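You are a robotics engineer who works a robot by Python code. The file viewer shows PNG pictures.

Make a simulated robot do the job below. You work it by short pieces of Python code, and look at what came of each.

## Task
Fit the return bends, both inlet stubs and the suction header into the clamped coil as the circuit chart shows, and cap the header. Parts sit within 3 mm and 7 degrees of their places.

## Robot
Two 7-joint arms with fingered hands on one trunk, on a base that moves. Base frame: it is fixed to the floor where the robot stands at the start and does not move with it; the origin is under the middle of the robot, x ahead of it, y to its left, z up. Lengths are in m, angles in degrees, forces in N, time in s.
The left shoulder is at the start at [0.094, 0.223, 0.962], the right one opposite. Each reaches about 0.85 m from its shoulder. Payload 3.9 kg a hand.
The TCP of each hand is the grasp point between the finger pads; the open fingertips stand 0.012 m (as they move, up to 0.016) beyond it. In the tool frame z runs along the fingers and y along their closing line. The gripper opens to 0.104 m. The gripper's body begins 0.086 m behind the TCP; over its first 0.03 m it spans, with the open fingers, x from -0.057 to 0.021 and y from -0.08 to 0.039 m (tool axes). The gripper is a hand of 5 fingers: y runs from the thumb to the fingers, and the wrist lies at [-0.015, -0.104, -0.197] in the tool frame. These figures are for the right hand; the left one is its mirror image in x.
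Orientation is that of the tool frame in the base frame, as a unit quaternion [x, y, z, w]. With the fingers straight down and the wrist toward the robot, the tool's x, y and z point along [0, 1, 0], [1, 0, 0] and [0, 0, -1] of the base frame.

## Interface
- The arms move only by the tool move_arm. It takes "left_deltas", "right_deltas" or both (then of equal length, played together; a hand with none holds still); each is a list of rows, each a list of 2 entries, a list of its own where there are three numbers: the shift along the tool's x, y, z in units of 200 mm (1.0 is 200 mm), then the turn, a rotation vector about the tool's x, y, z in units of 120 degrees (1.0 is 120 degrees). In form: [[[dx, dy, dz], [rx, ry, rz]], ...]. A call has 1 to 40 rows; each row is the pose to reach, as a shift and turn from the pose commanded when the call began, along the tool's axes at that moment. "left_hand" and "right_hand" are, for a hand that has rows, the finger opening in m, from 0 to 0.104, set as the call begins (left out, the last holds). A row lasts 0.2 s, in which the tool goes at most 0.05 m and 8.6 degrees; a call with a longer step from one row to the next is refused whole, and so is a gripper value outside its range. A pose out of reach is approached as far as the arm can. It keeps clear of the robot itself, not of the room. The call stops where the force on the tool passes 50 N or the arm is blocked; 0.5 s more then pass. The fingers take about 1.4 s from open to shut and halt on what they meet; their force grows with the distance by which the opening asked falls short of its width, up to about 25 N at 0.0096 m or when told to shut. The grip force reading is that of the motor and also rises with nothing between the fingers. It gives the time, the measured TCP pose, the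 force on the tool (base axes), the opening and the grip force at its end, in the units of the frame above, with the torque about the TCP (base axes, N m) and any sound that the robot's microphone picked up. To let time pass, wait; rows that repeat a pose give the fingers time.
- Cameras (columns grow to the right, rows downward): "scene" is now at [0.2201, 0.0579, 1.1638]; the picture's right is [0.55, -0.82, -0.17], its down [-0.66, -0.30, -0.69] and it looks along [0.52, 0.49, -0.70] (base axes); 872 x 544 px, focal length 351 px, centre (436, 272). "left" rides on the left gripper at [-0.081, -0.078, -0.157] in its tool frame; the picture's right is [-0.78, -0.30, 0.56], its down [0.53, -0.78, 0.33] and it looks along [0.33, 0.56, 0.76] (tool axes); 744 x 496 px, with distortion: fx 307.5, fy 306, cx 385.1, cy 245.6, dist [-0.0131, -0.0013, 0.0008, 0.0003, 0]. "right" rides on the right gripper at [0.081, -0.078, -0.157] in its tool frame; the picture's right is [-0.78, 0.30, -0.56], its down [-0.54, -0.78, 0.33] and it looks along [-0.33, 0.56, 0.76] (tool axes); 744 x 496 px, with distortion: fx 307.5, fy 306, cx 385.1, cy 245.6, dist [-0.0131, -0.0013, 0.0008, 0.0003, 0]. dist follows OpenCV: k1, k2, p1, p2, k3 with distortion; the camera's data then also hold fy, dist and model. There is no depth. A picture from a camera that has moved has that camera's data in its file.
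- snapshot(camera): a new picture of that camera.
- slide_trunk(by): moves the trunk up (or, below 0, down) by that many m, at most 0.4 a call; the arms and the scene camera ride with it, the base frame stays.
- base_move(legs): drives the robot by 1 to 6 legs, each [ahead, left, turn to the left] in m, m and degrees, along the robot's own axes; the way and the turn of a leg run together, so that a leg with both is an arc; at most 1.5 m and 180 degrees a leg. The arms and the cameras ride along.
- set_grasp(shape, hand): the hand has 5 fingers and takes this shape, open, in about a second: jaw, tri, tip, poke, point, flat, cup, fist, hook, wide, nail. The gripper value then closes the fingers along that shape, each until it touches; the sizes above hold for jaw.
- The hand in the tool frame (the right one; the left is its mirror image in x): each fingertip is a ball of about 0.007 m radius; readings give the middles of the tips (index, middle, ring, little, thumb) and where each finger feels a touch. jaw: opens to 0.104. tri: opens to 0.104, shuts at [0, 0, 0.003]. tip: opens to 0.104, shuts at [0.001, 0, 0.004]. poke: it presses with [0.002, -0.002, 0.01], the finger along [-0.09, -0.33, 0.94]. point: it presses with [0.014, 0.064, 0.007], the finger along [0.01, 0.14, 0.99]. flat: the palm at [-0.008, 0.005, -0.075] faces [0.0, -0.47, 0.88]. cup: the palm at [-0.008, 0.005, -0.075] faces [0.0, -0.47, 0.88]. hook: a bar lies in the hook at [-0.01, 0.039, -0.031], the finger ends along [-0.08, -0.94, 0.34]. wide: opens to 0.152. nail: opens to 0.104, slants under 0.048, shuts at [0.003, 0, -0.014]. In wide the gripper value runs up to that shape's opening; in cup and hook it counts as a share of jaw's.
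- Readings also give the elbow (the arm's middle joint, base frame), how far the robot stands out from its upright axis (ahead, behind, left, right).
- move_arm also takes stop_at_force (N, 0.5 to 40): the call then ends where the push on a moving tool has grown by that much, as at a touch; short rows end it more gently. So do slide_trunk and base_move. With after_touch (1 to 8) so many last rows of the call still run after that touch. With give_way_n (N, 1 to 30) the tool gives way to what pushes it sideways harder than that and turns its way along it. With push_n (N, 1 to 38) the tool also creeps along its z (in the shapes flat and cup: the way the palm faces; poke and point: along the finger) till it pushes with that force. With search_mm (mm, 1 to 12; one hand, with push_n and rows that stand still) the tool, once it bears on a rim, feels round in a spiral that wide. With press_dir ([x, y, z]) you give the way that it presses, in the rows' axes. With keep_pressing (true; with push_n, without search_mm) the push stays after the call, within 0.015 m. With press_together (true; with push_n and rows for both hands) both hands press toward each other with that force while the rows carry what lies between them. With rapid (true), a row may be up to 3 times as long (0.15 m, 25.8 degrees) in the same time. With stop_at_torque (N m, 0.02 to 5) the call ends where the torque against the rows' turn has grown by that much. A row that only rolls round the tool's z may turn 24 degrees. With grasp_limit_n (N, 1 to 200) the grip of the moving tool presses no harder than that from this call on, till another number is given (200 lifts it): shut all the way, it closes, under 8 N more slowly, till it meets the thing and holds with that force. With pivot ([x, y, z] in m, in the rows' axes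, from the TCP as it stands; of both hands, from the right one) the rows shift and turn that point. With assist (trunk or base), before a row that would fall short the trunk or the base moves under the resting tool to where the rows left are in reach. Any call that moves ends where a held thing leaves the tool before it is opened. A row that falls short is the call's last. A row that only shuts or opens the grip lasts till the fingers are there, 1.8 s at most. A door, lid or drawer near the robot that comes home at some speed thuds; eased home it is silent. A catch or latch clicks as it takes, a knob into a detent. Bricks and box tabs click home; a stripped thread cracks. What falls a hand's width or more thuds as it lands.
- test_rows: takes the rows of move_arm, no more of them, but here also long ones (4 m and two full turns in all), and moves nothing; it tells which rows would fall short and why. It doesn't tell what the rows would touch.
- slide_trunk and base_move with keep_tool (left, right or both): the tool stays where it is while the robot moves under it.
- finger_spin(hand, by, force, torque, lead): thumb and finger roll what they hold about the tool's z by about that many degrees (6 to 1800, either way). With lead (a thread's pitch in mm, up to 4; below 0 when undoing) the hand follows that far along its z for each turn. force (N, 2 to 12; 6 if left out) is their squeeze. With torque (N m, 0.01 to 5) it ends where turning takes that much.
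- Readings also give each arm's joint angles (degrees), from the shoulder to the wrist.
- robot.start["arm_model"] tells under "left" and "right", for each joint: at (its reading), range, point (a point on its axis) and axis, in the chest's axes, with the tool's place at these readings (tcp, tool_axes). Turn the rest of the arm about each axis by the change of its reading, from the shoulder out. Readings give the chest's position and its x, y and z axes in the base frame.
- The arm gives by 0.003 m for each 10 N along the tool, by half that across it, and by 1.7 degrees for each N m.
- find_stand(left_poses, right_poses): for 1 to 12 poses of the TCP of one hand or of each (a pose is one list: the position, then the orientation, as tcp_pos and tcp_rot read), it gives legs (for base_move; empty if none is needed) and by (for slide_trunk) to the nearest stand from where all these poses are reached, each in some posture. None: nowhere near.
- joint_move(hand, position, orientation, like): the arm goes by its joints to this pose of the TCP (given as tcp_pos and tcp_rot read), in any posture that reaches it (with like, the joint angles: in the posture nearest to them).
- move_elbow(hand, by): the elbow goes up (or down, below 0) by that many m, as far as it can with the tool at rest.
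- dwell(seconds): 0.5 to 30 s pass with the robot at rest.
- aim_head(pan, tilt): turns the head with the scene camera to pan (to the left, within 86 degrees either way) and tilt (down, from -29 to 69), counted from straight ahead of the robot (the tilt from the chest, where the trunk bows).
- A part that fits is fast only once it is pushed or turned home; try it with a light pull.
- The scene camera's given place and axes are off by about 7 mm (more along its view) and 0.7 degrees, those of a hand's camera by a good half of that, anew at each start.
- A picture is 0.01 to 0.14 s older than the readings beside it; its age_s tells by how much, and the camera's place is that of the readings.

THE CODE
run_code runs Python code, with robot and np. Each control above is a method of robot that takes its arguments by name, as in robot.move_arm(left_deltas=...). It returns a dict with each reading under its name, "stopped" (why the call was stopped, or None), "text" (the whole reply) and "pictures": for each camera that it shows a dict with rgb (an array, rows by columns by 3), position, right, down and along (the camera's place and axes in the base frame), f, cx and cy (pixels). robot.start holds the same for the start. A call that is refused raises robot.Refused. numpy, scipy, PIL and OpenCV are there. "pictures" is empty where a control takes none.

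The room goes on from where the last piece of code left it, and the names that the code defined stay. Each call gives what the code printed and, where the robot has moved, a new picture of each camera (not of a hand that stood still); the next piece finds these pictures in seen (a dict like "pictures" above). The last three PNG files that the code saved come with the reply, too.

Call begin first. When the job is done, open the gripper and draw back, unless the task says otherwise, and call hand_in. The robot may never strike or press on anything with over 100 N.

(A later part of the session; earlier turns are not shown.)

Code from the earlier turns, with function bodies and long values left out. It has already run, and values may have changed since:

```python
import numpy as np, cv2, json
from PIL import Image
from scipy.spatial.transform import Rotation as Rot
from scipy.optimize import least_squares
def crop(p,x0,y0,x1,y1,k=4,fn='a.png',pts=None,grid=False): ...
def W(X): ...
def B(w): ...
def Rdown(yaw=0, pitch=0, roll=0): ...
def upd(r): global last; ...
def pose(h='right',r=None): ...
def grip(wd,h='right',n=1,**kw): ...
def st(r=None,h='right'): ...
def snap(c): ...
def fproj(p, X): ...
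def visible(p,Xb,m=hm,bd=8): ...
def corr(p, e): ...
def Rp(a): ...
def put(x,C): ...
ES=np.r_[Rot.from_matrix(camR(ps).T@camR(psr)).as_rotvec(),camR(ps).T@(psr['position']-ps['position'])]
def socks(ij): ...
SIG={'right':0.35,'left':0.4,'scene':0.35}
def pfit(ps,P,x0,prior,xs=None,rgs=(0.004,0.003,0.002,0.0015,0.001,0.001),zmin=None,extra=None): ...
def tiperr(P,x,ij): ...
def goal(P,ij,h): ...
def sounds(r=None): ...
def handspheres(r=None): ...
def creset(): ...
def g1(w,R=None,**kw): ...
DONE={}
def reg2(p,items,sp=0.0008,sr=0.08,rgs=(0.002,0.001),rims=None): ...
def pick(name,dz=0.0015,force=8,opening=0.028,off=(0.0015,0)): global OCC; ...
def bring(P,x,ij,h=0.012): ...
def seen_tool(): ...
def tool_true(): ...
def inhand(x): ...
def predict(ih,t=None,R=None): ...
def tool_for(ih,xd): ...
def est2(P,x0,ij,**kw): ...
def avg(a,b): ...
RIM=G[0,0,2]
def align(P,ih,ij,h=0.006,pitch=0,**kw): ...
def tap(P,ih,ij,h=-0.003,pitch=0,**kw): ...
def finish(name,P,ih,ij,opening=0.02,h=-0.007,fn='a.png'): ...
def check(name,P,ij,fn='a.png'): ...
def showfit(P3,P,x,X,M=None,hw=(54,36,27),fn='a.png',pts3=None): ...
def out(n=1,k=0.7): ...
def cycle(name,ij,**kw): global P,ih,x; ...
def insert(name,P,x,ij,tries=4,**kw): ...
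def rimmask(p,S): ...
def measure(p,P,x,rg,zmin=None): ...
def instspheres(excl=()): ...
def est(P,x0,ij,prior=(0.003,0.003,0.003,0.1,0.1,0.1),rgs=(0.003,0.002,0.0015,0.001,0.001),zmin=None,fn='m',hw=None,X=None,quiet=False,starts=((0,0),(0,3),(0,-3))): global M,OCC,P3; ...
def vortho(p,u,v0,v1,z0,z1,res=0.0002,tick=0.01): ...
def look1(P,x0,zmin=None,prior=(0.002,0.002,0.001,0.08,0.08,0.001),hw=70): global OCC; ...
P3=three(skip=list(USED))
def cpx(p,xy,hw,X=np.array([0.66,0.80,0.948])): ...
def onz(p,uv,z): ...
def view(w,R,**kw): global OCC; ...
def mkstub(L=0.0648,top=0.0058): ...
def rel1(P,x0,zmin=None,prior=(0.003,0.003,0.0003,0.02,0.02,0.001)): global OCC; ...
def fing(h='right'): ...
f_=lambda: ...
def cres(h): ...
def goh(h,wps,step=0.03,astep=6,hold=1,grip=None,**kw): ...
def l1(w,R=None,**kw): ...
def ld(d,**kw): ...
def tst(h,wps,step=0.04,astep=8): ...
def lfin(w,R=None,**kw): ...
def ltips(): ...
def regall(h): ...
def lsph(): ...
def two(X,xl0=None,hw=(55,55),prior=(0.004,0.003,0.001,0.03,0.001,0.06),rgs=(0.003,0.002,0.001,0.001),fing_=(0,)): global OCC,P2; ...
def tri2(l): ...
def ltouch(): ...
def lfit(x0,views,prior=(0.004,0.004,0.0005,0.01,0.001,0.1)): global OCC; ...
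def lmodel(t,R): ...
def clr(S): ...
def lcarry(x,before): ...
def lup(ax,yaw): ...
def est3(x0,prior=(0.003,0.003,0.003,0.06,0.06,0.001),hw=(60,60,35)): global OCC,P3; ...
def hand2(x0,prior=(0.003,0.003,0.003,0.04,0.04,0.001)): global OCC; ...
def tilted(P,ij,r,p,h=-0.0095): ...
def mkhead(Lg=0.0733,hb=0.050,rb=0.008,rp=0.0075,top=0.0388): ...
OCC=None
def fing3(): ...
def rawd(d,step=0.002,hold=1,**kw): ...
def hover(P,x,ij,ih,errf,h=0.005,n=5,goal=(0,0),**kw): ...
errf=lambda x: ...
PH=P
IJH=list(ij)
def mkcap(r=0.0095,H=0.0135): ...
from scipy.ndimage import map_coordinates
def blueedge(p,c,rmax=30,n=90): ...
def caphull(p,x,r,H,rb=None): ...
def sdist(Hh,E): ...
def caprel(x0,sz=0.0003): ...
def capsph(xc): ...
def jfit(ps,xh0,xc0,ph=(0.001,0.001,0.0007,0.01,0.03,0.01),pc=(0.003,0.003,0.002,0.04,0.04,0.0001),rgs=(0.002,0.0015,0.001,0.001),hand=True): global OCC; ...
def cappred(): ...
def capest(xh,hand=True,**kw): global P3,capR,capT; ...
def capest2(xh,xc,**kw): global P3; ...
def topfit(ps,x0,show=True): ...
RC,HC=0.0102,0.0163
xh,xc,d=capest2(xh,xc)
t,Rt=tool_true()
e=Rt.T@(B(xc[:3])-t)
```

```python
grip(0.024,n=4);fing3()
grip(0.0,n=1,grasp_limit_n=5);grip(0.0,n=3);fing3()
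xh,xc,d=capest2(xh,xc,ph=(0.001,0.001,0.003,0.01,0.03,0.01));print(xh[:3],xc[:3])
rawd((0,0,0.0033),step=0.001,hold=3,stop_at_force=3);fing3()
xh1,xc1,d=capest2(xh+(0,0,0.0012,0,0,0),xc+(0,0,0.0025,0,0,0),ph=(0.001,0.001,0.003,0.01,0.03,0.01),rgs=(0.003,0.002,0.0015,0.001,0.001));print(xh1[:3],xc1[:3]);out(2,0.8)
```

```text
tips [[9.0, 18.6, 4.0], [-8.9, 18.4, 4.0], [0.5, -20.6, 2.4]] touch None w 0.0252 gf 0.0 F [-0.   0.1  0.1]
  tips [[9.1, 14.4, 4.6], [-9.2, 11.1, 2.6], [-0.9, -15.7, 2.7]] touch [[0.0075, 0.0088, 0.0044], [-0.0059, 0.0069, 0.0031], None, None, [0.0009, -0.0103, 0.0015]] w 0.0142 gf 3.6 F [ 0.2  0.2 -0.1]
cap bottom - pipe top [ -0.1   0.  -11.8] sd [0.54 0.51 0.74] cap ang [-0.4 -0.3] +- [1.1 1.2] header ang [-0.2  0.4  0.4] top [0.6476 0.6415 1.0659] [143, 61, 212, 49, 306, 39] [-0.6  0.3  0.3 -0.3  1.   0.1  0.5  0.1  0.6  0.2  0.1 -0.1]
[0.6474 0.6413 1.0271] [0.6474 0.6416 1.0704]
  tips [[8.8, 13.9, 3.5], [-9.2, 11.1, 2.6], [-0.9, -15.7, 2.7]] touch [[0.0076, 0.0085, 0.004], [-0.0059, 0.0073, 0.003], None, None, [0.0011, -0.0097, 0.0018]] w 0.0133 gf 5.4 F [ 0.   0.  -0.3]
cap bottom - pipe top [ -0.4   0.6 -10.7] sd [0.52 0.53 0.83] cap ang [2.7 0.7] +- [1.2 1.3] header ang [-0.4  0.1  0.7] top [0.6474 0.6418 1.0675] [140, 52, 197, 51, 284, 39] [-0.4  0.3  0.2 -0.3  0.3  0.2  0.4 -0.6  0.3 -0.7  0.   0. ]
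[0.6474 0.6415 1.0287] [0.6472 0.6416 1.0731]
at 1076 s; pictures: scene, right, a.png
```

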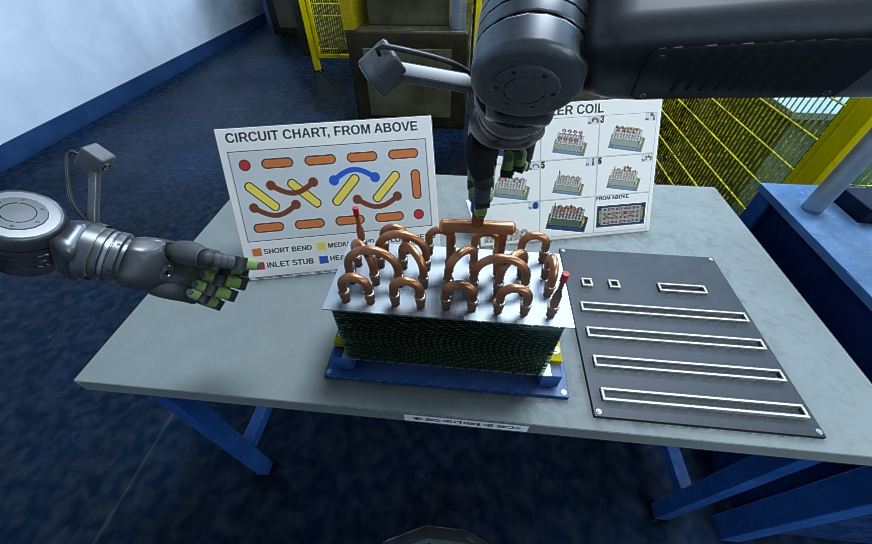

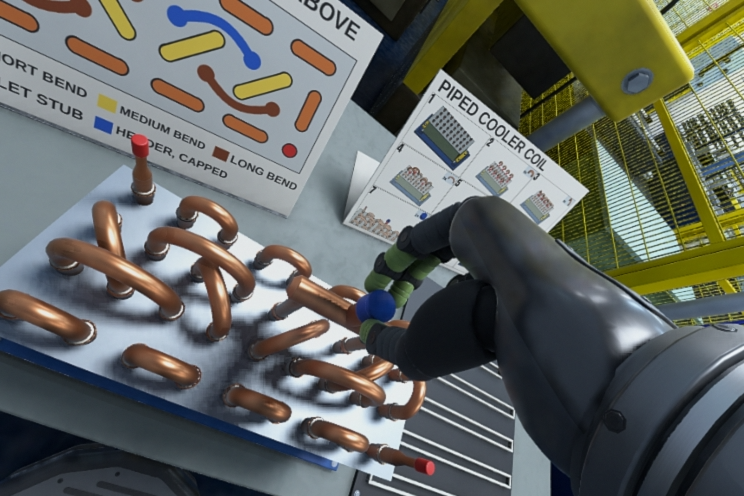

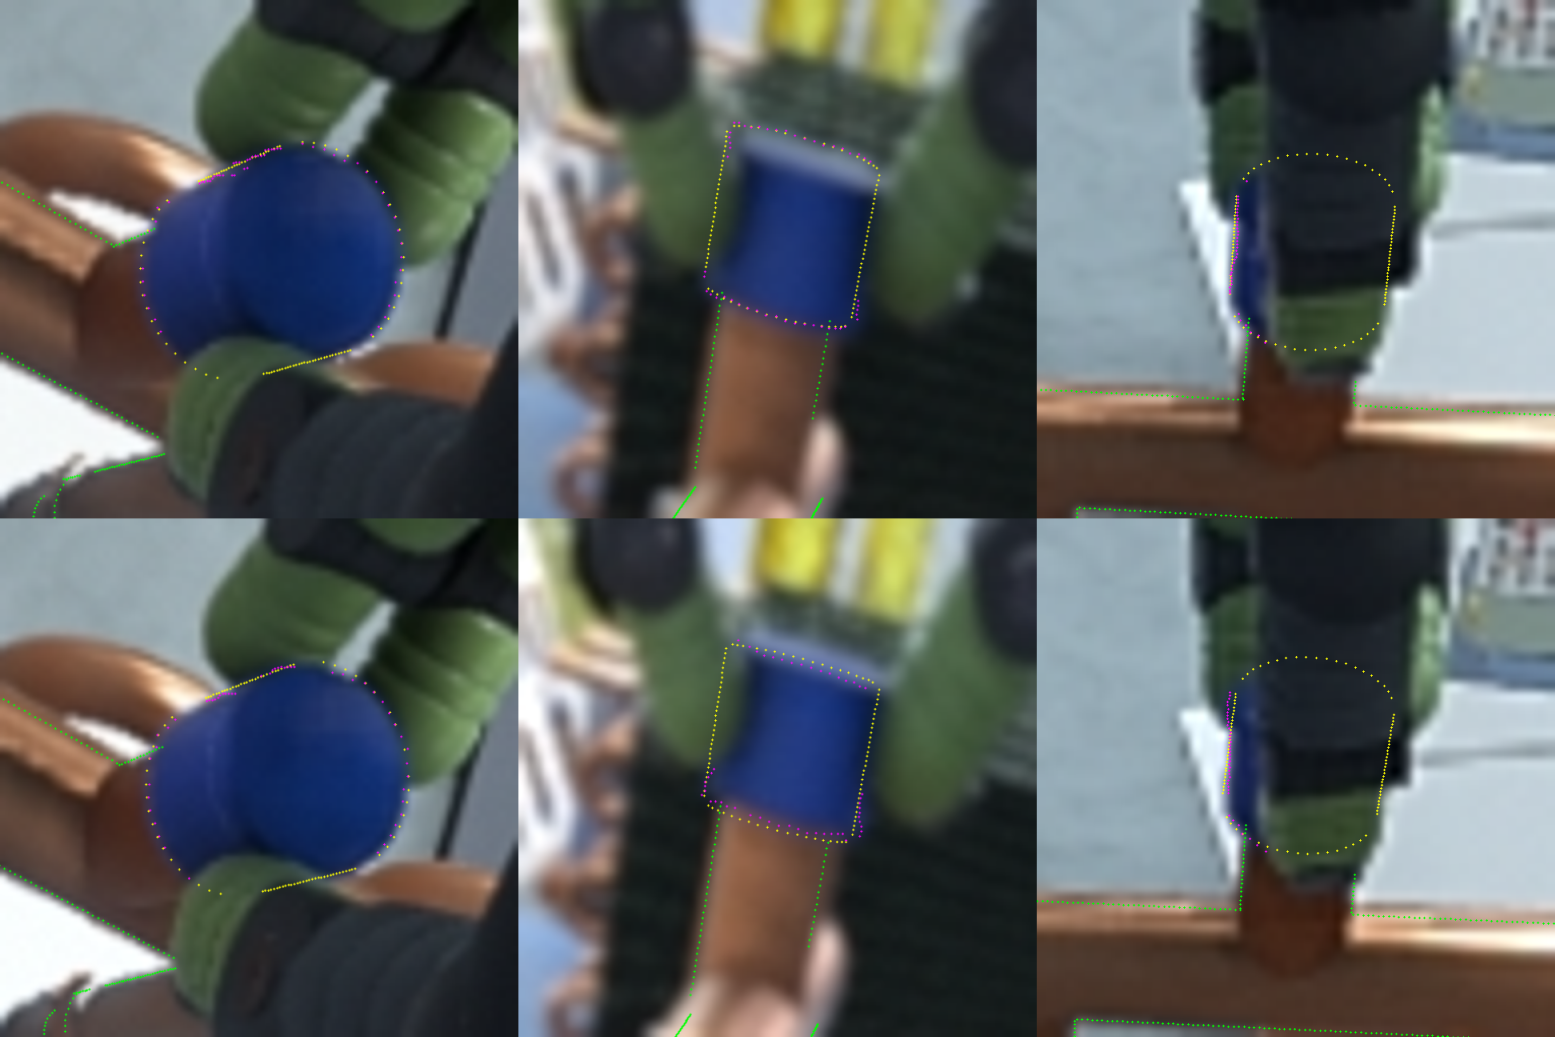

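```python
rawd((0,0,-0.0042),step=0.001,hold=2,stop_at_force=2);fing3()
xh,xc,d=capest2(xh,xc,ph=(0.001,0.001,0.002,0.01,0.03,0.01));print(xh[:3],xc[:3])
if abs(xh[4])<0.035:
    grip(0.017,n=3);fing3()
    grip(0.023,n=3);fing3()
    grip(0.034,n=3);fing3()
    xh,xc,d=capest2(xh,xc,ph=(0.001,0.001,0.002,0.01,0.03,0.01));print(xh[:3],xc[:3])
out(1,0.8)
```

```text
tips [[8.8, 13.9, 3.5], [-9.2, 11.1, 2.6], [1.6, -16.5, 3.1]] touch [[0.0066, 0.0087, 0.0042], [-0.0053, 0.0069, 0.0021], None, None, [0.0021, -0.0094, 0.0018]] w 0.014 gf 5.2 F [-0.2 -0.1 -0.1]
cap bottom - pipe top [  0.2  -0.  -11.9] sd [0.53 0.52 0.83] cap ang [-1.2 -1.1] +- [1.2 1.2] header ang [-0.2 -0.1  0.3] top [0.6471 0.6415 1.0661] [137, 54, 202, 53, 305, 22] [-0.7  0.5  0.3 -0.3  1.   0.   0.4 -0.   0.5  0.3  0.1 -0.1]
[0.6471 0.6414 1.0273] [0.647  0.6419 1.0705]
  tips [[8.9, 15.2, 3.7], [-7.4, 14.0, 2.8], [-0.4, -17.3, 3.4]] touch [[0.0065, 0.0093, 0.0025], None, None, None, [0.0004, -0.0105, 0.002]] w 0.016 gf 0.1 F [-0.1 -0.2 -0. ]
  tips [[8.9, 18.4, 3.3], [-8.3, 18.2, 3.4], [-0.4, -18.9, 3.0]] touch None w 0.0228 gf 0.1 F [0.1 0.  0. ]
  tips [[8.6, 23.6, 4.2], [-8.2, 24.0, 4.0], [0.0, -24.6, 3.7]] touch None w 0.0328 gf 0.0 F [-0.   0.3 -0.1]
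cap bottom - pipe top [  0.2  -0.2 -12.7] sd [0.48 0.52 0.74] cap ang [-0.3 -1. ] +- [0.9 1. ] header ang [-0.2 -0.2  0.3] top [0.6469 0.6415 1.0666] [148, 88, 210, 103, 296, 30] [-0.8  0.5  0.3 -0.4  1.3 -0.1  0.4  0.1  0.6  0.5  0.1 -0.1]
[0.647  0.6414 1.0278] [0.6468 0.6414 1.0702]
at 1081 s; pictures: scene, right, a.png
```

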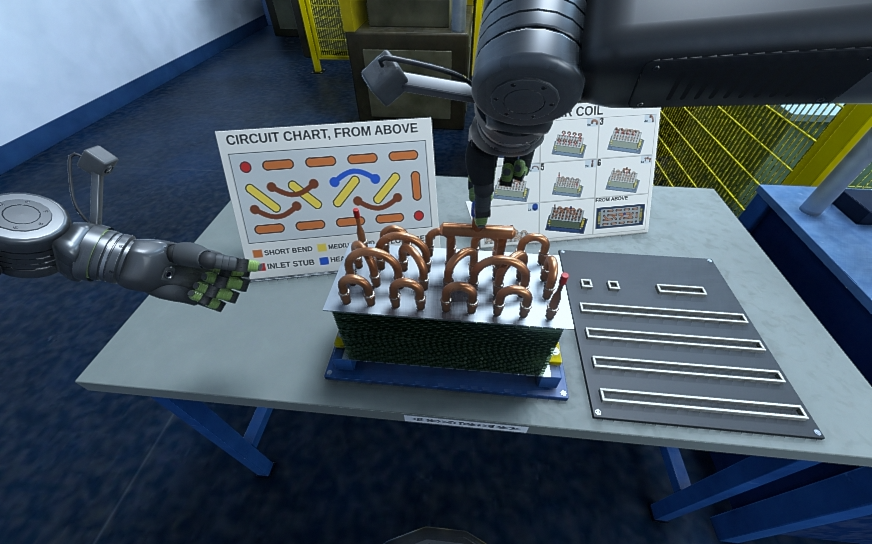

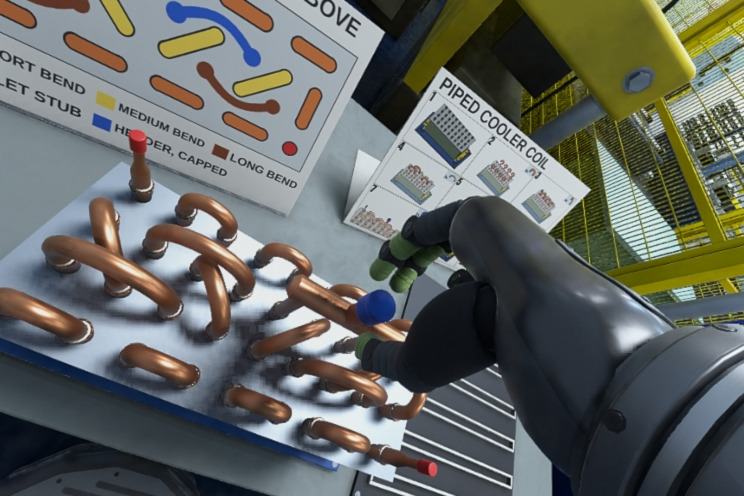

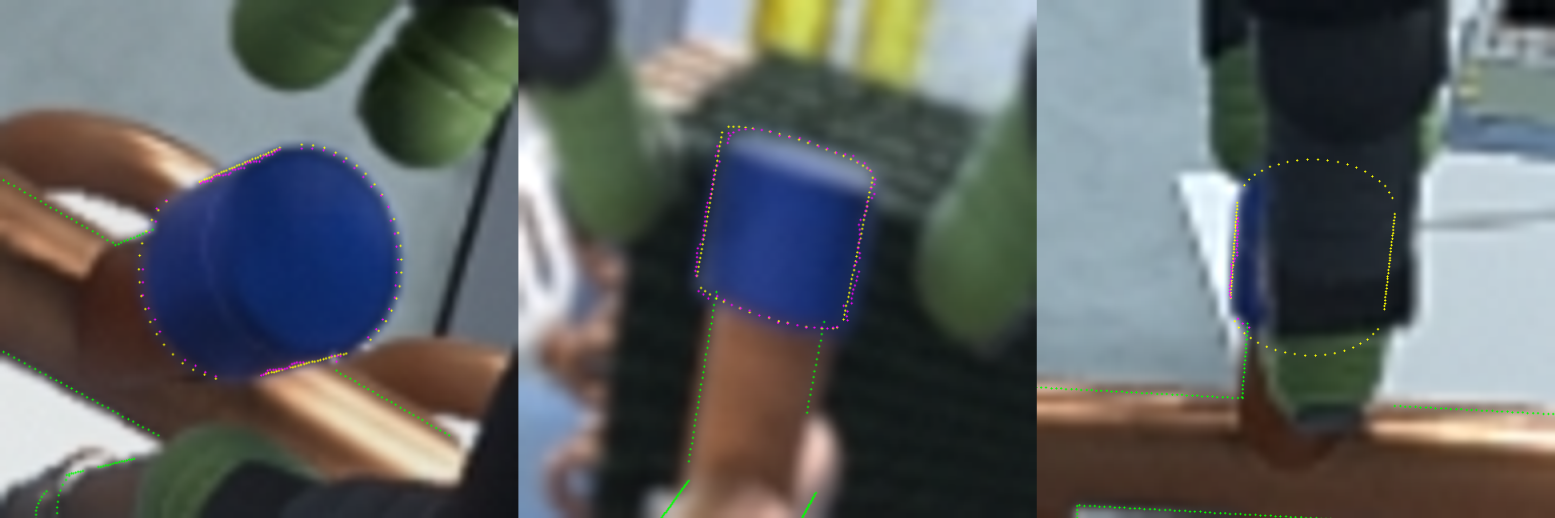

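```python
grip(0.06,n=5);creset()
rawd((0,0,0.03),step=0.005,hold=0,stop_at_force=3)
rawd((0,0,0.03),step=0.01,hold=2);st()
xh,xc,d=capest2(np.r_[0.6473,0.6413,1.0264,0,0,0],xc,ph=(0.001,0.001,0.002,0.02,0.03,0.02));print(xh,xc,socks(IJH).mean(0))
FV=[];FH=[]
def addv():
    global OCC
    OCC=np.vstack([handspheres(),np.c_[put(xh,PH.C[::3]),PH.r[::3]]]);p=regall('right');FV.append(p);FH.append(handspheres());print(p.get('regd'))
addv();FS=[P3[1],P3[2]]
wps=[((0.66,0.70,1.13),Rdown(0,0)),((0.66,0.55,1.13),Rdown(0,0)),((0.66,0.45,1.10),Rdown(0,0))]
tst('right',wps)
```

```text
t 1085.0 W [0.6462 0.6389 1.1269] pitch/roll/yaw [0.3 0.3 0.2] F [0.1 0.4 0.2] T [0.0, 0.0, 0.0] w 0.059 gf 0.2 q [133  21 -99 100  89 -81  79]
cap bottom - pipe top [  0.   -0.2 -12.2] sd [0.49 0.53 0.46] cap ang [ 0.1 -0.6] +- [0.9 0.9] header ang [-0.3  0.1  0.1] top [0.6472 0.6415 1.0662] [173, 103, 208, 103, 313, 103] [-0.6  0.3  0.2 -0.1  1.2 -0.3  0.3  0.1  0.4  0.4  0.1 -0.3]
[ 0.6471  0.6413  1.0274 -0.0049  0.0009  0.0019] [ 0.647   0.6413  1.0702  0.0013 -0.0102  0.    ] [0.6474 0.6412 0.9615]
[0.0002 0.0003 0.0005]
every row is in reach
at 1085 s; pictures: scene, right
```

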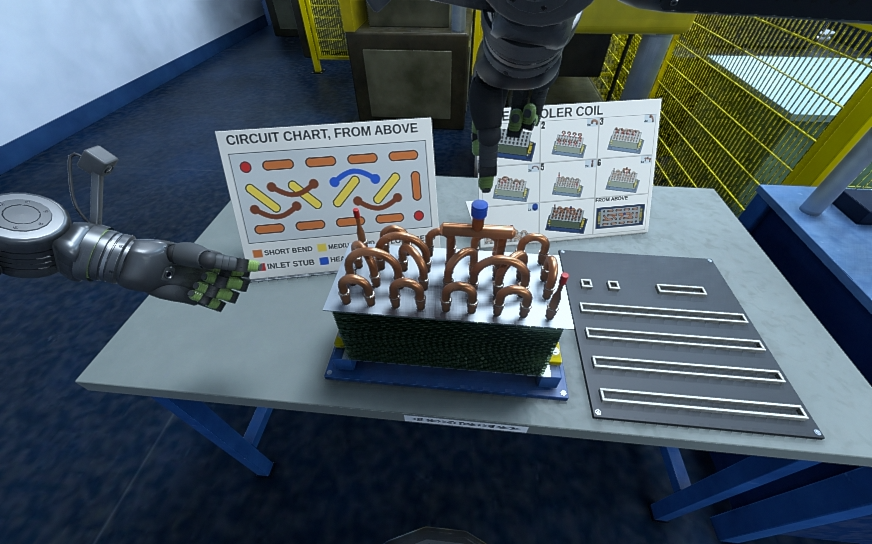

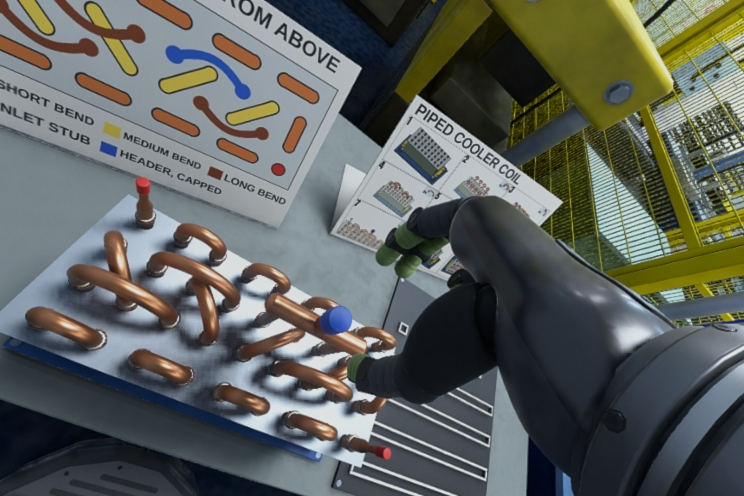

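```python
for w,R in [((0.66,0.56,1.135),Rdown(0,0)),((0.68,0.47,1.12),Rdown(15,0)),((0.64,0.40,1.10),Rdown(40,0))]:
    tst('right',[(w,R)])
    g1(w,R,step=0.015,astep=4,hold=2);st();addv()
ps=corr(dict(snap('scene')),ES);ps['cam']='scene';OCC=handspheres()
ps=reg2(ps,[(P_,x_,RIM+0.006) for P_,x_,ij_ in DONE.values()],sp=0.002,sr=0.1);FS[1]=ps
crop(ps,325,185,585,335,k=7)
```

```text
every row is in reach
t 1086.9 W [0.6598 0.5615 1.1343] pitch/roll/yaw [ 0.2  0.1 -0.2] F [-0.9  0.2 -0.7] T [0.04, -0.03, 0.01] w 0.059 gf 0.1 q [ 134   33 -100  103   89  -81   70]
[ 0.0003  0.     -0.0015]
every row is in reach
t 1088.9 W [0.6783 0.4693 1.1218] pitch/roll/yaw [-0.  -0.2 14.6] F [ 0.2  0.1 -0.1] T [0.0, 0.01, 0.02] w 0.059 gf 0.0 q [129  49 -98 102  91 -74  41]
[-0.0006 -0.0009  0.0007]
every row is in reach
t 1090.8 W [0.6406 0.4005 1.1002] pitch/roll/yaw [ 0.3 -0.  39.7] F [-0.2  0.5  0.1] T [0.0, 0.02, 0.02] w 0.0591 gf 0.0 q [124  65 -94 104 106 -71   3]
[ 0.0002 -0.001   0.0008]
at 1091 s; pictures: scene, right, a.png
```

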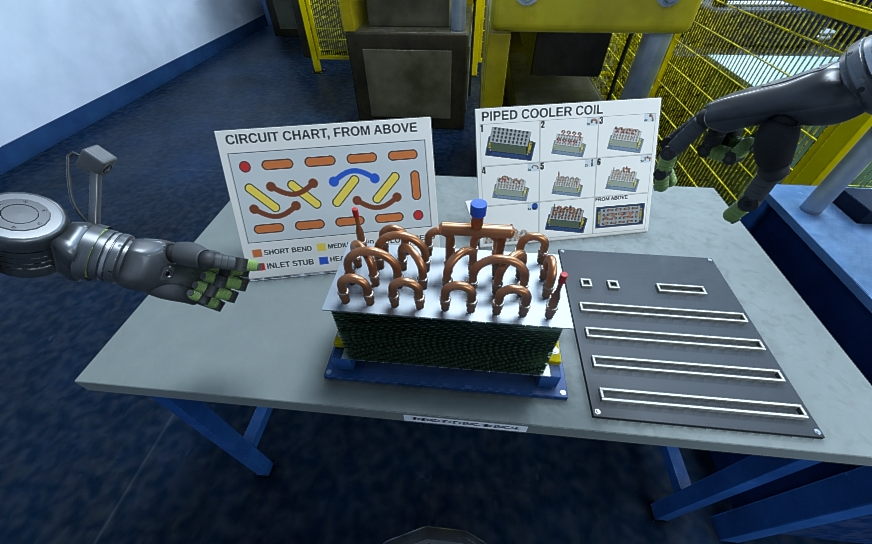

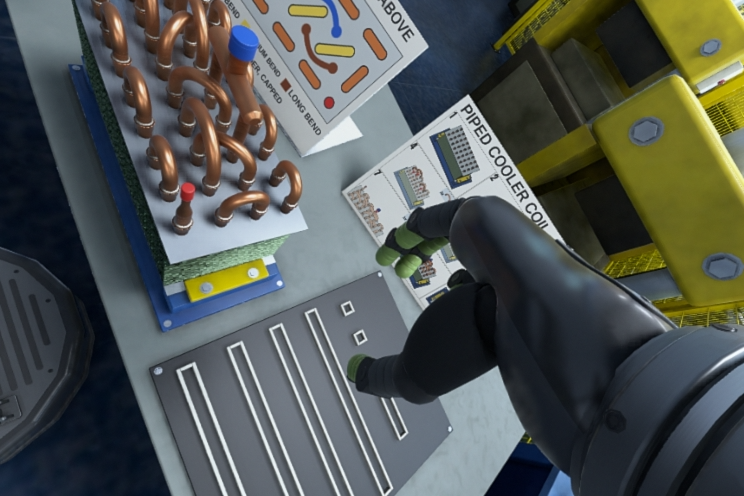

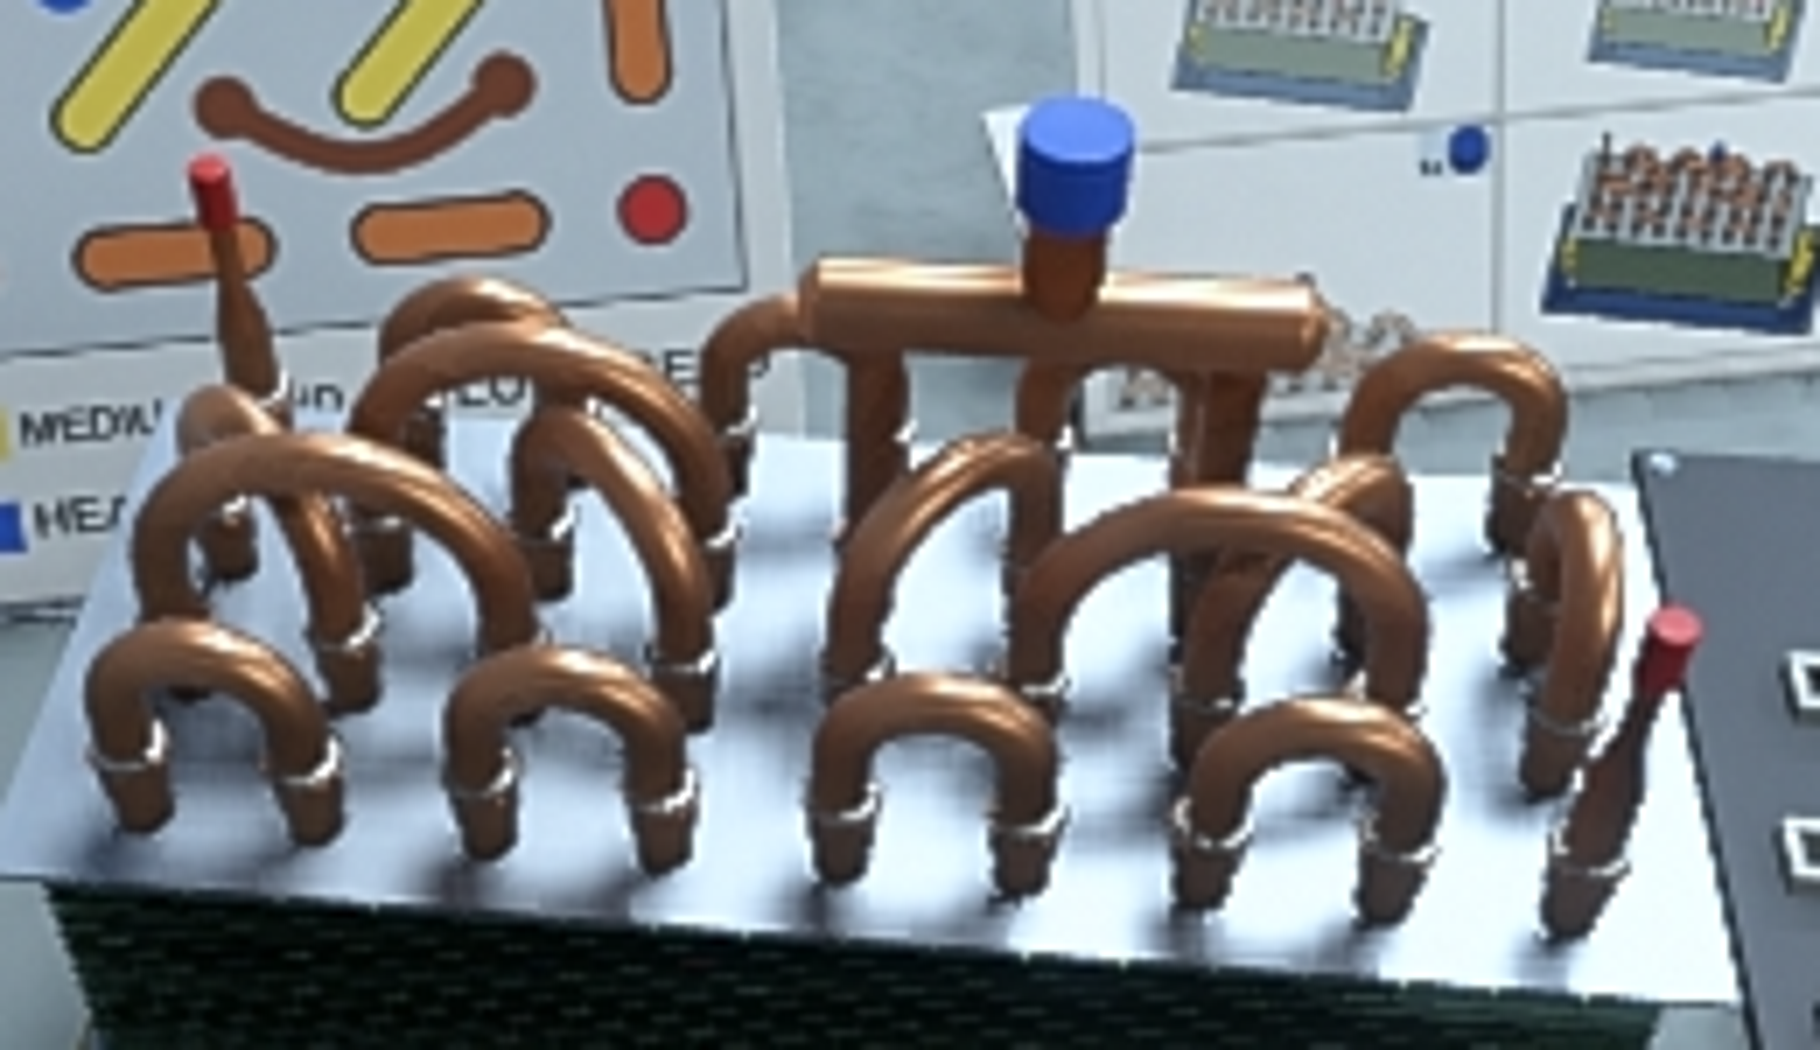

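```python
DONE['H']=(PH,xh,IJH)
for p,hs in zip(FV,FH): p['occ']=hs
FS[0]['occ']=FH[0];FS[1]['occ']=FH[-1]
_m=measure;EXO=None
def measure(p,P,x,rg,zmin=None):
    global OCC
    if EXO is not None and 'occ' in p: OCC=np.vstack([p['occ'],EXO])
    return _m(p,P,x,rg,zmin)
RES={}
for k,(P_,x_,ij_) in DONE.items():
    EXO=np.vstack([instspheres(ij_),capsph(xc)])
    vs=[p for p in FV+FS if visible(p,B(x_[:3]),None,3)]
    xf,info,M=pfit(vs,P_,x_,(0.002,0.002,0.002,0.06,0.06,0.06 if len(ij_)>1 else 0.001),rgs=(0.002,0.0015,0.001),zmin=RIM+0.001)
    g=goal(P_,ij_,-0.008);RES[k]=xf
    dR=np.degrees(Rot.from_matrix(Rp(g[3:6]).T@Rp(xf[3:6])).magnitude()) if len(ij_)>1 else np.degrees(np.hypot(*xf[3:5]))
    cen=(W(put(xf,P_.C)).mean(0)-W(put(g,P_.C)).mean(0))*1000
    print(k,ij_,'centre off',cen.round(1),'tilt',round(dR,1),'tips',tiperr(P_,xf,ij_).tolist(),'n',sum(info['n']),'sd',info['sd'][[2,3,4]])
EXO=None;measure=_m
```

```text
s2 [(1, 0), (2, 0)] centre off [-0.1  0.1  0.6] tilt 1.5 tips [[-0.8, -0.1, -7.5], [-0.0, -0.1, -7.2]] n 696 sd [0.3 0.4 0.3]
s3 [(3, 0), (4, 0)] centre off [-0.1 -0.3  0.6] tilt 1.4 tips [[-0.6, 0.0, -7.2], [-0.5, 0.0, -7.7]] n 621 sd [0.3 1.  0.5]
s4 [(5, 0), (6, 0)] centre off [0.1 0.4 0.6] tilt 0.7 tips [[-0.1, 0.3, -7.4], [-0.2, 0.3, -7.4]] n 629 sd [0.4 0.9 0.6]
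s8 [(7, 0), (8, 0)] centre off [-0.1  0.4  0.6] tilt 1.1 tips [[-0.6, 0.4, -7.4], [-0.2, 0.4, -7.4]] n 865 sd [0.3 0.9 0.5]
s7 [(8, 2), (8, 1)] centre off [0.  0.  0.8] tilt 0.6 tips [[0.2, 0.2, -7.4], [0.2, 0.0, -7.1]] n 557 sd [0.3 1.  0.4]
s6 [(6, 3), (7, 3)] centre off [ 0.1 -0.2  0.4] tilt 0.4 tips [[0.3, -0.2, -7.6], [0.1, -0.2, -7.7]] n 795 sd [0.3 0.8 0.3]
s1 [(4, 3), (5, 3)] centre off [-0.1 -0.1  0.9] tilt 0.8 tips [[0.1, -0.4, -7.3], [-0.0, -0.4, -6.9]] n 616 sd [0.3 0.7 0.4]
s0 [(2, 3), (3, 3)] centre off [-0.   0.1  0.5] tilt 0.6 tips [[0.3, 0.0, -7.5], [0.1, 0.0, -7.5]] n 596 sd [0.3 0.6 0.3]
s5 [(0, 3), (1, 3)] centre off [ 0.2 -0.4  0.7] tilt 1.4 tips [[0.8, -0.5, -7.5], [-0.0, -0.5, -7.2]] n 466 sd [0.4 0.9 0.3]
m3 [(6, 2), (7, 1)] centre off [-0.3  0.2  0.6] tilt 0.8 tips [[-0.1, -0.1, -7.7], [-0.1, -0.1, -7.1]] n 750 sd [0.3 0.7 0.2]
m2 [(4, 2), (5, 1)] centre off [-0.1  0.4  0.7] tilt 0.6 tips [[0.1, 0.2, -7.5], [0.1, 0.2, -7.0]] n 1161 sd [0.2 0.4 0.2]
m1 [(2, 1), (3, 2)] centre off [-0.3 -0.4  0.7] tilt 0.7 tips [[-0.3, -0.4, -7.2], [0.0, -0.7, -7.3]] n 819 sd [0.2 0.5 0.2]
m0 [(0, 1), (1, 2)] centre off [ 0.2 -0.1  1.3] tilt 0.4 tips [[0.3, -0.1, -6.7], [0.3, -0.2, -6.8]] n 414 sd [0.4 0.8 0.4]
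l0 [(1, 1), (3, 1)] centre off [ 0.1 -0.2  0.5] tilt 0.3 tips [[0.1, -0.3, -7.6], [-0.2, -0.3, -7.4]] n 869 sd [0.3 0.4 0.2]
l1 [(0, 2), (2, 2)] centre off [-0.2 -0.1  0.6] tilt 0.2 tips [[-0.3, 0.0, -7.3], [-0.2, 0.0, -7.6]] n 724 sd [0.4 0.6 0.2]
l2 [(5, 2), (7, 2)] centre off [ 0.1 -0.   0.4] tilt 0.5 tips [[0.4, -0.2, -7.8], [-0.1, -0.2, -7.4]] n 1329 sd [0.3 0.4 0.2]
t1 [(8, 3)] centre off [0.  0.1 0.3] tilt 0.2 tips [[-0.1, 0.1, -7.7]] n 552 sd [0.3 0.2 0.2]
t0 [(0, 0)] centre off [ 0.2  0.2 -0.1] tilt 0.1 tips [[0.2, 0.1, -8.1]] n 486 sd [0.3 0.2 0.2]
H [(4, 1), (6, 1)] centre off [-0.3 -0.2 -0.7] tilt 0.6 tips [[0.2, -0.1, -8.6], [0.2, -0.1, -8.8]] n 1599 sd [0.3 0.2 0.1]
at 1091 s; pictures: none, as the robot has not moved
```

```python
creset();cres('left');Rl=pose('left')[1];wl=W(pose('left')[0])
wr=[((0.56,0.28,1.08),Rdown(10,10))];wlp=[(wl+(-0.06,0.09,0.03),Rl)]
tst('right',wr);tst('left',wlp)
g1(*wr[0],step=0.015,astep=4,hold=1);st()
goh('left',[(np.array(w),R) for w,R in wlp],step=0.01,hold=1,stop_at_force=5);st(h='left')
r=upd(robot.set_grasp(shape='jaw',hand='right'));r=upd(robot.set_grasp(shape='jaw',hand='left'))
r=upd(robot.dwell(seconds=3));print(sounds(r),r['left_gripper_width'],r['right_gripper_width'])
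ps=snap('scene');crop(ps,205,105,665,405,k=4)
```

```text
every row is in reach
every row is in reach
t 1093.9 W [0.5596 0.2784 1.0796] pitch/roll/yaw [ 9.8 -0.  10.4] F [-0.3 -0.5  0.1] T [0.01, 0.01, 0.01] w 0.0591 gf 0.0 q [126  95 -90 126  88 -73  23]
t 1099.6 W [0.4955 1.0115 1.0243] pitch/roll/yaw [-81.9 -39.7  71.2] F [-0.   0.6  0.6] T [0.03, 0.01, 0.0] w 0.0 gf 0.1 q [-19  72  40 102 130 -89  62]
[] 0.0981 0.0968
at 1106 s; pictures: scene, right, left, a.png
```

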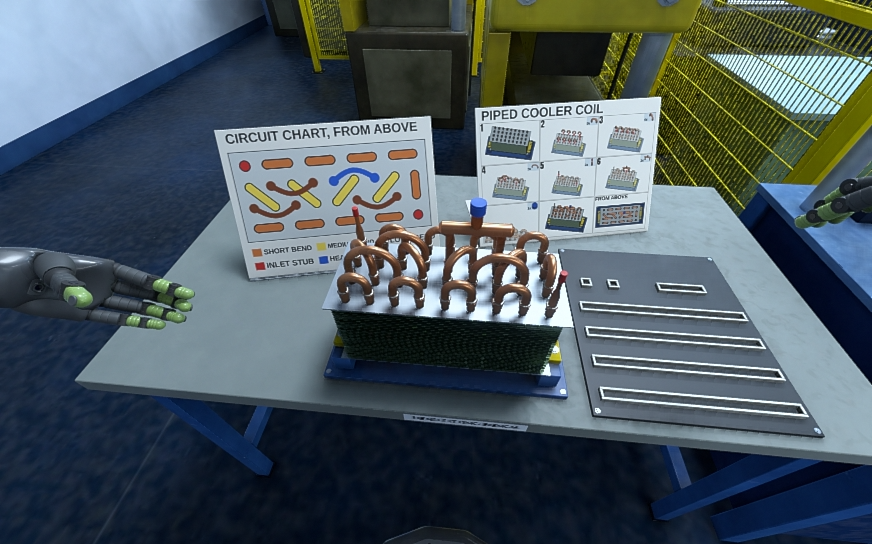

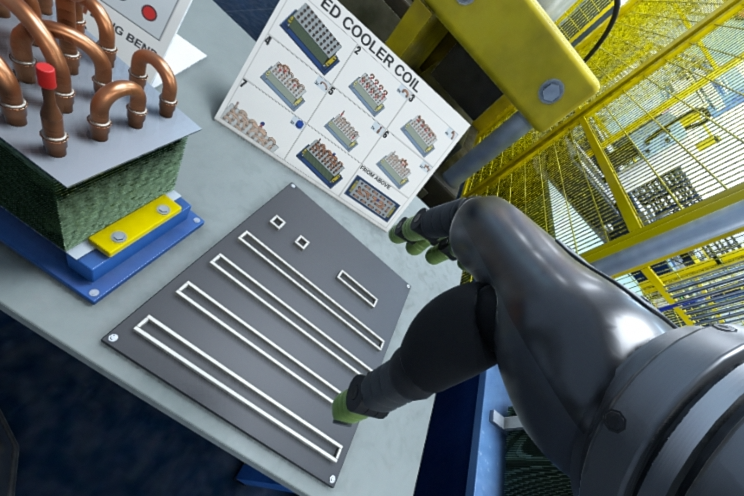

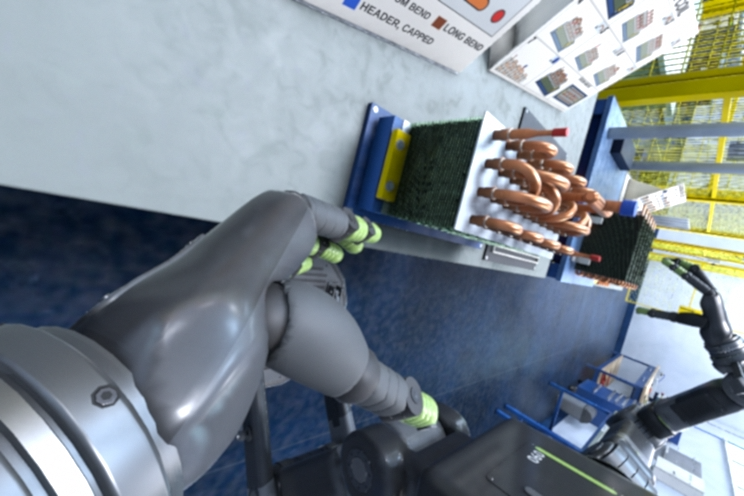

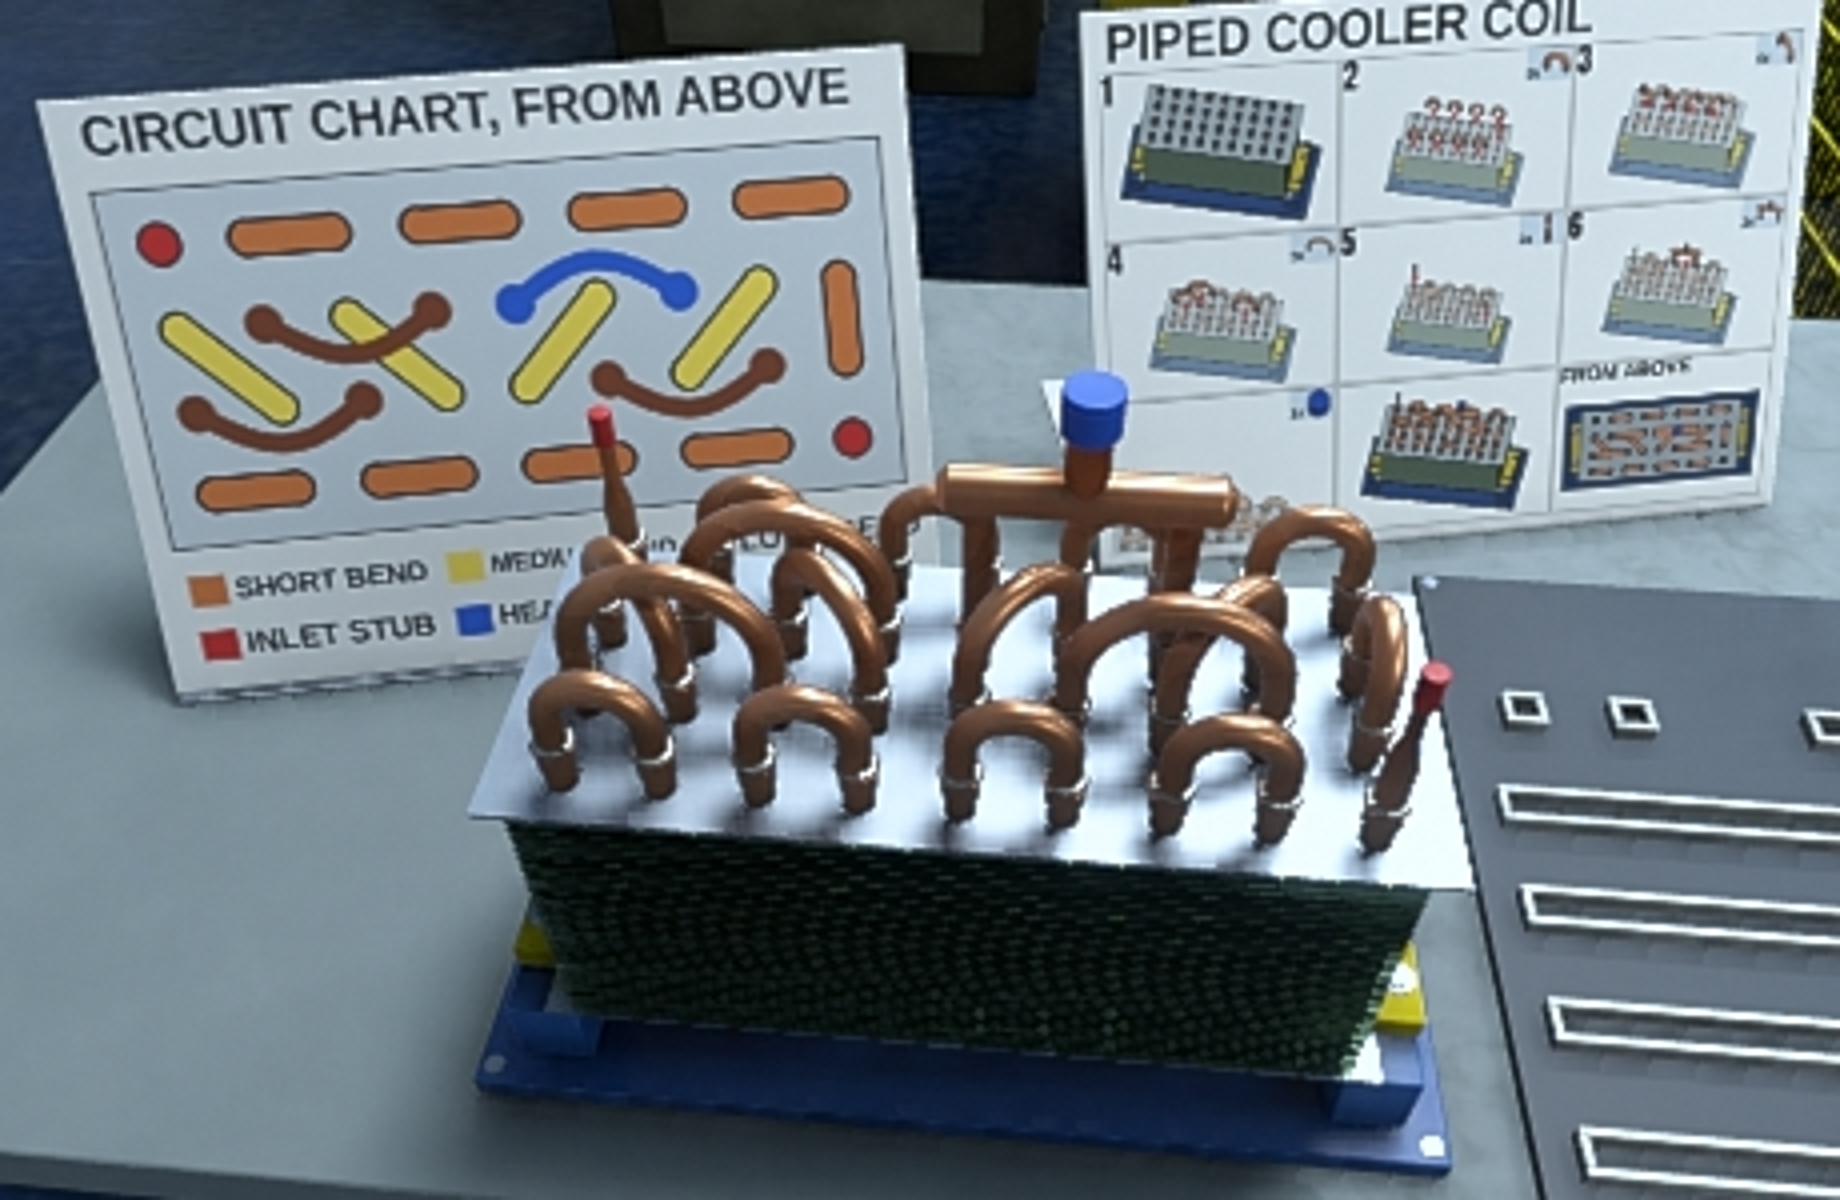

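Request:
hand_in()

```text
Handed in.
```

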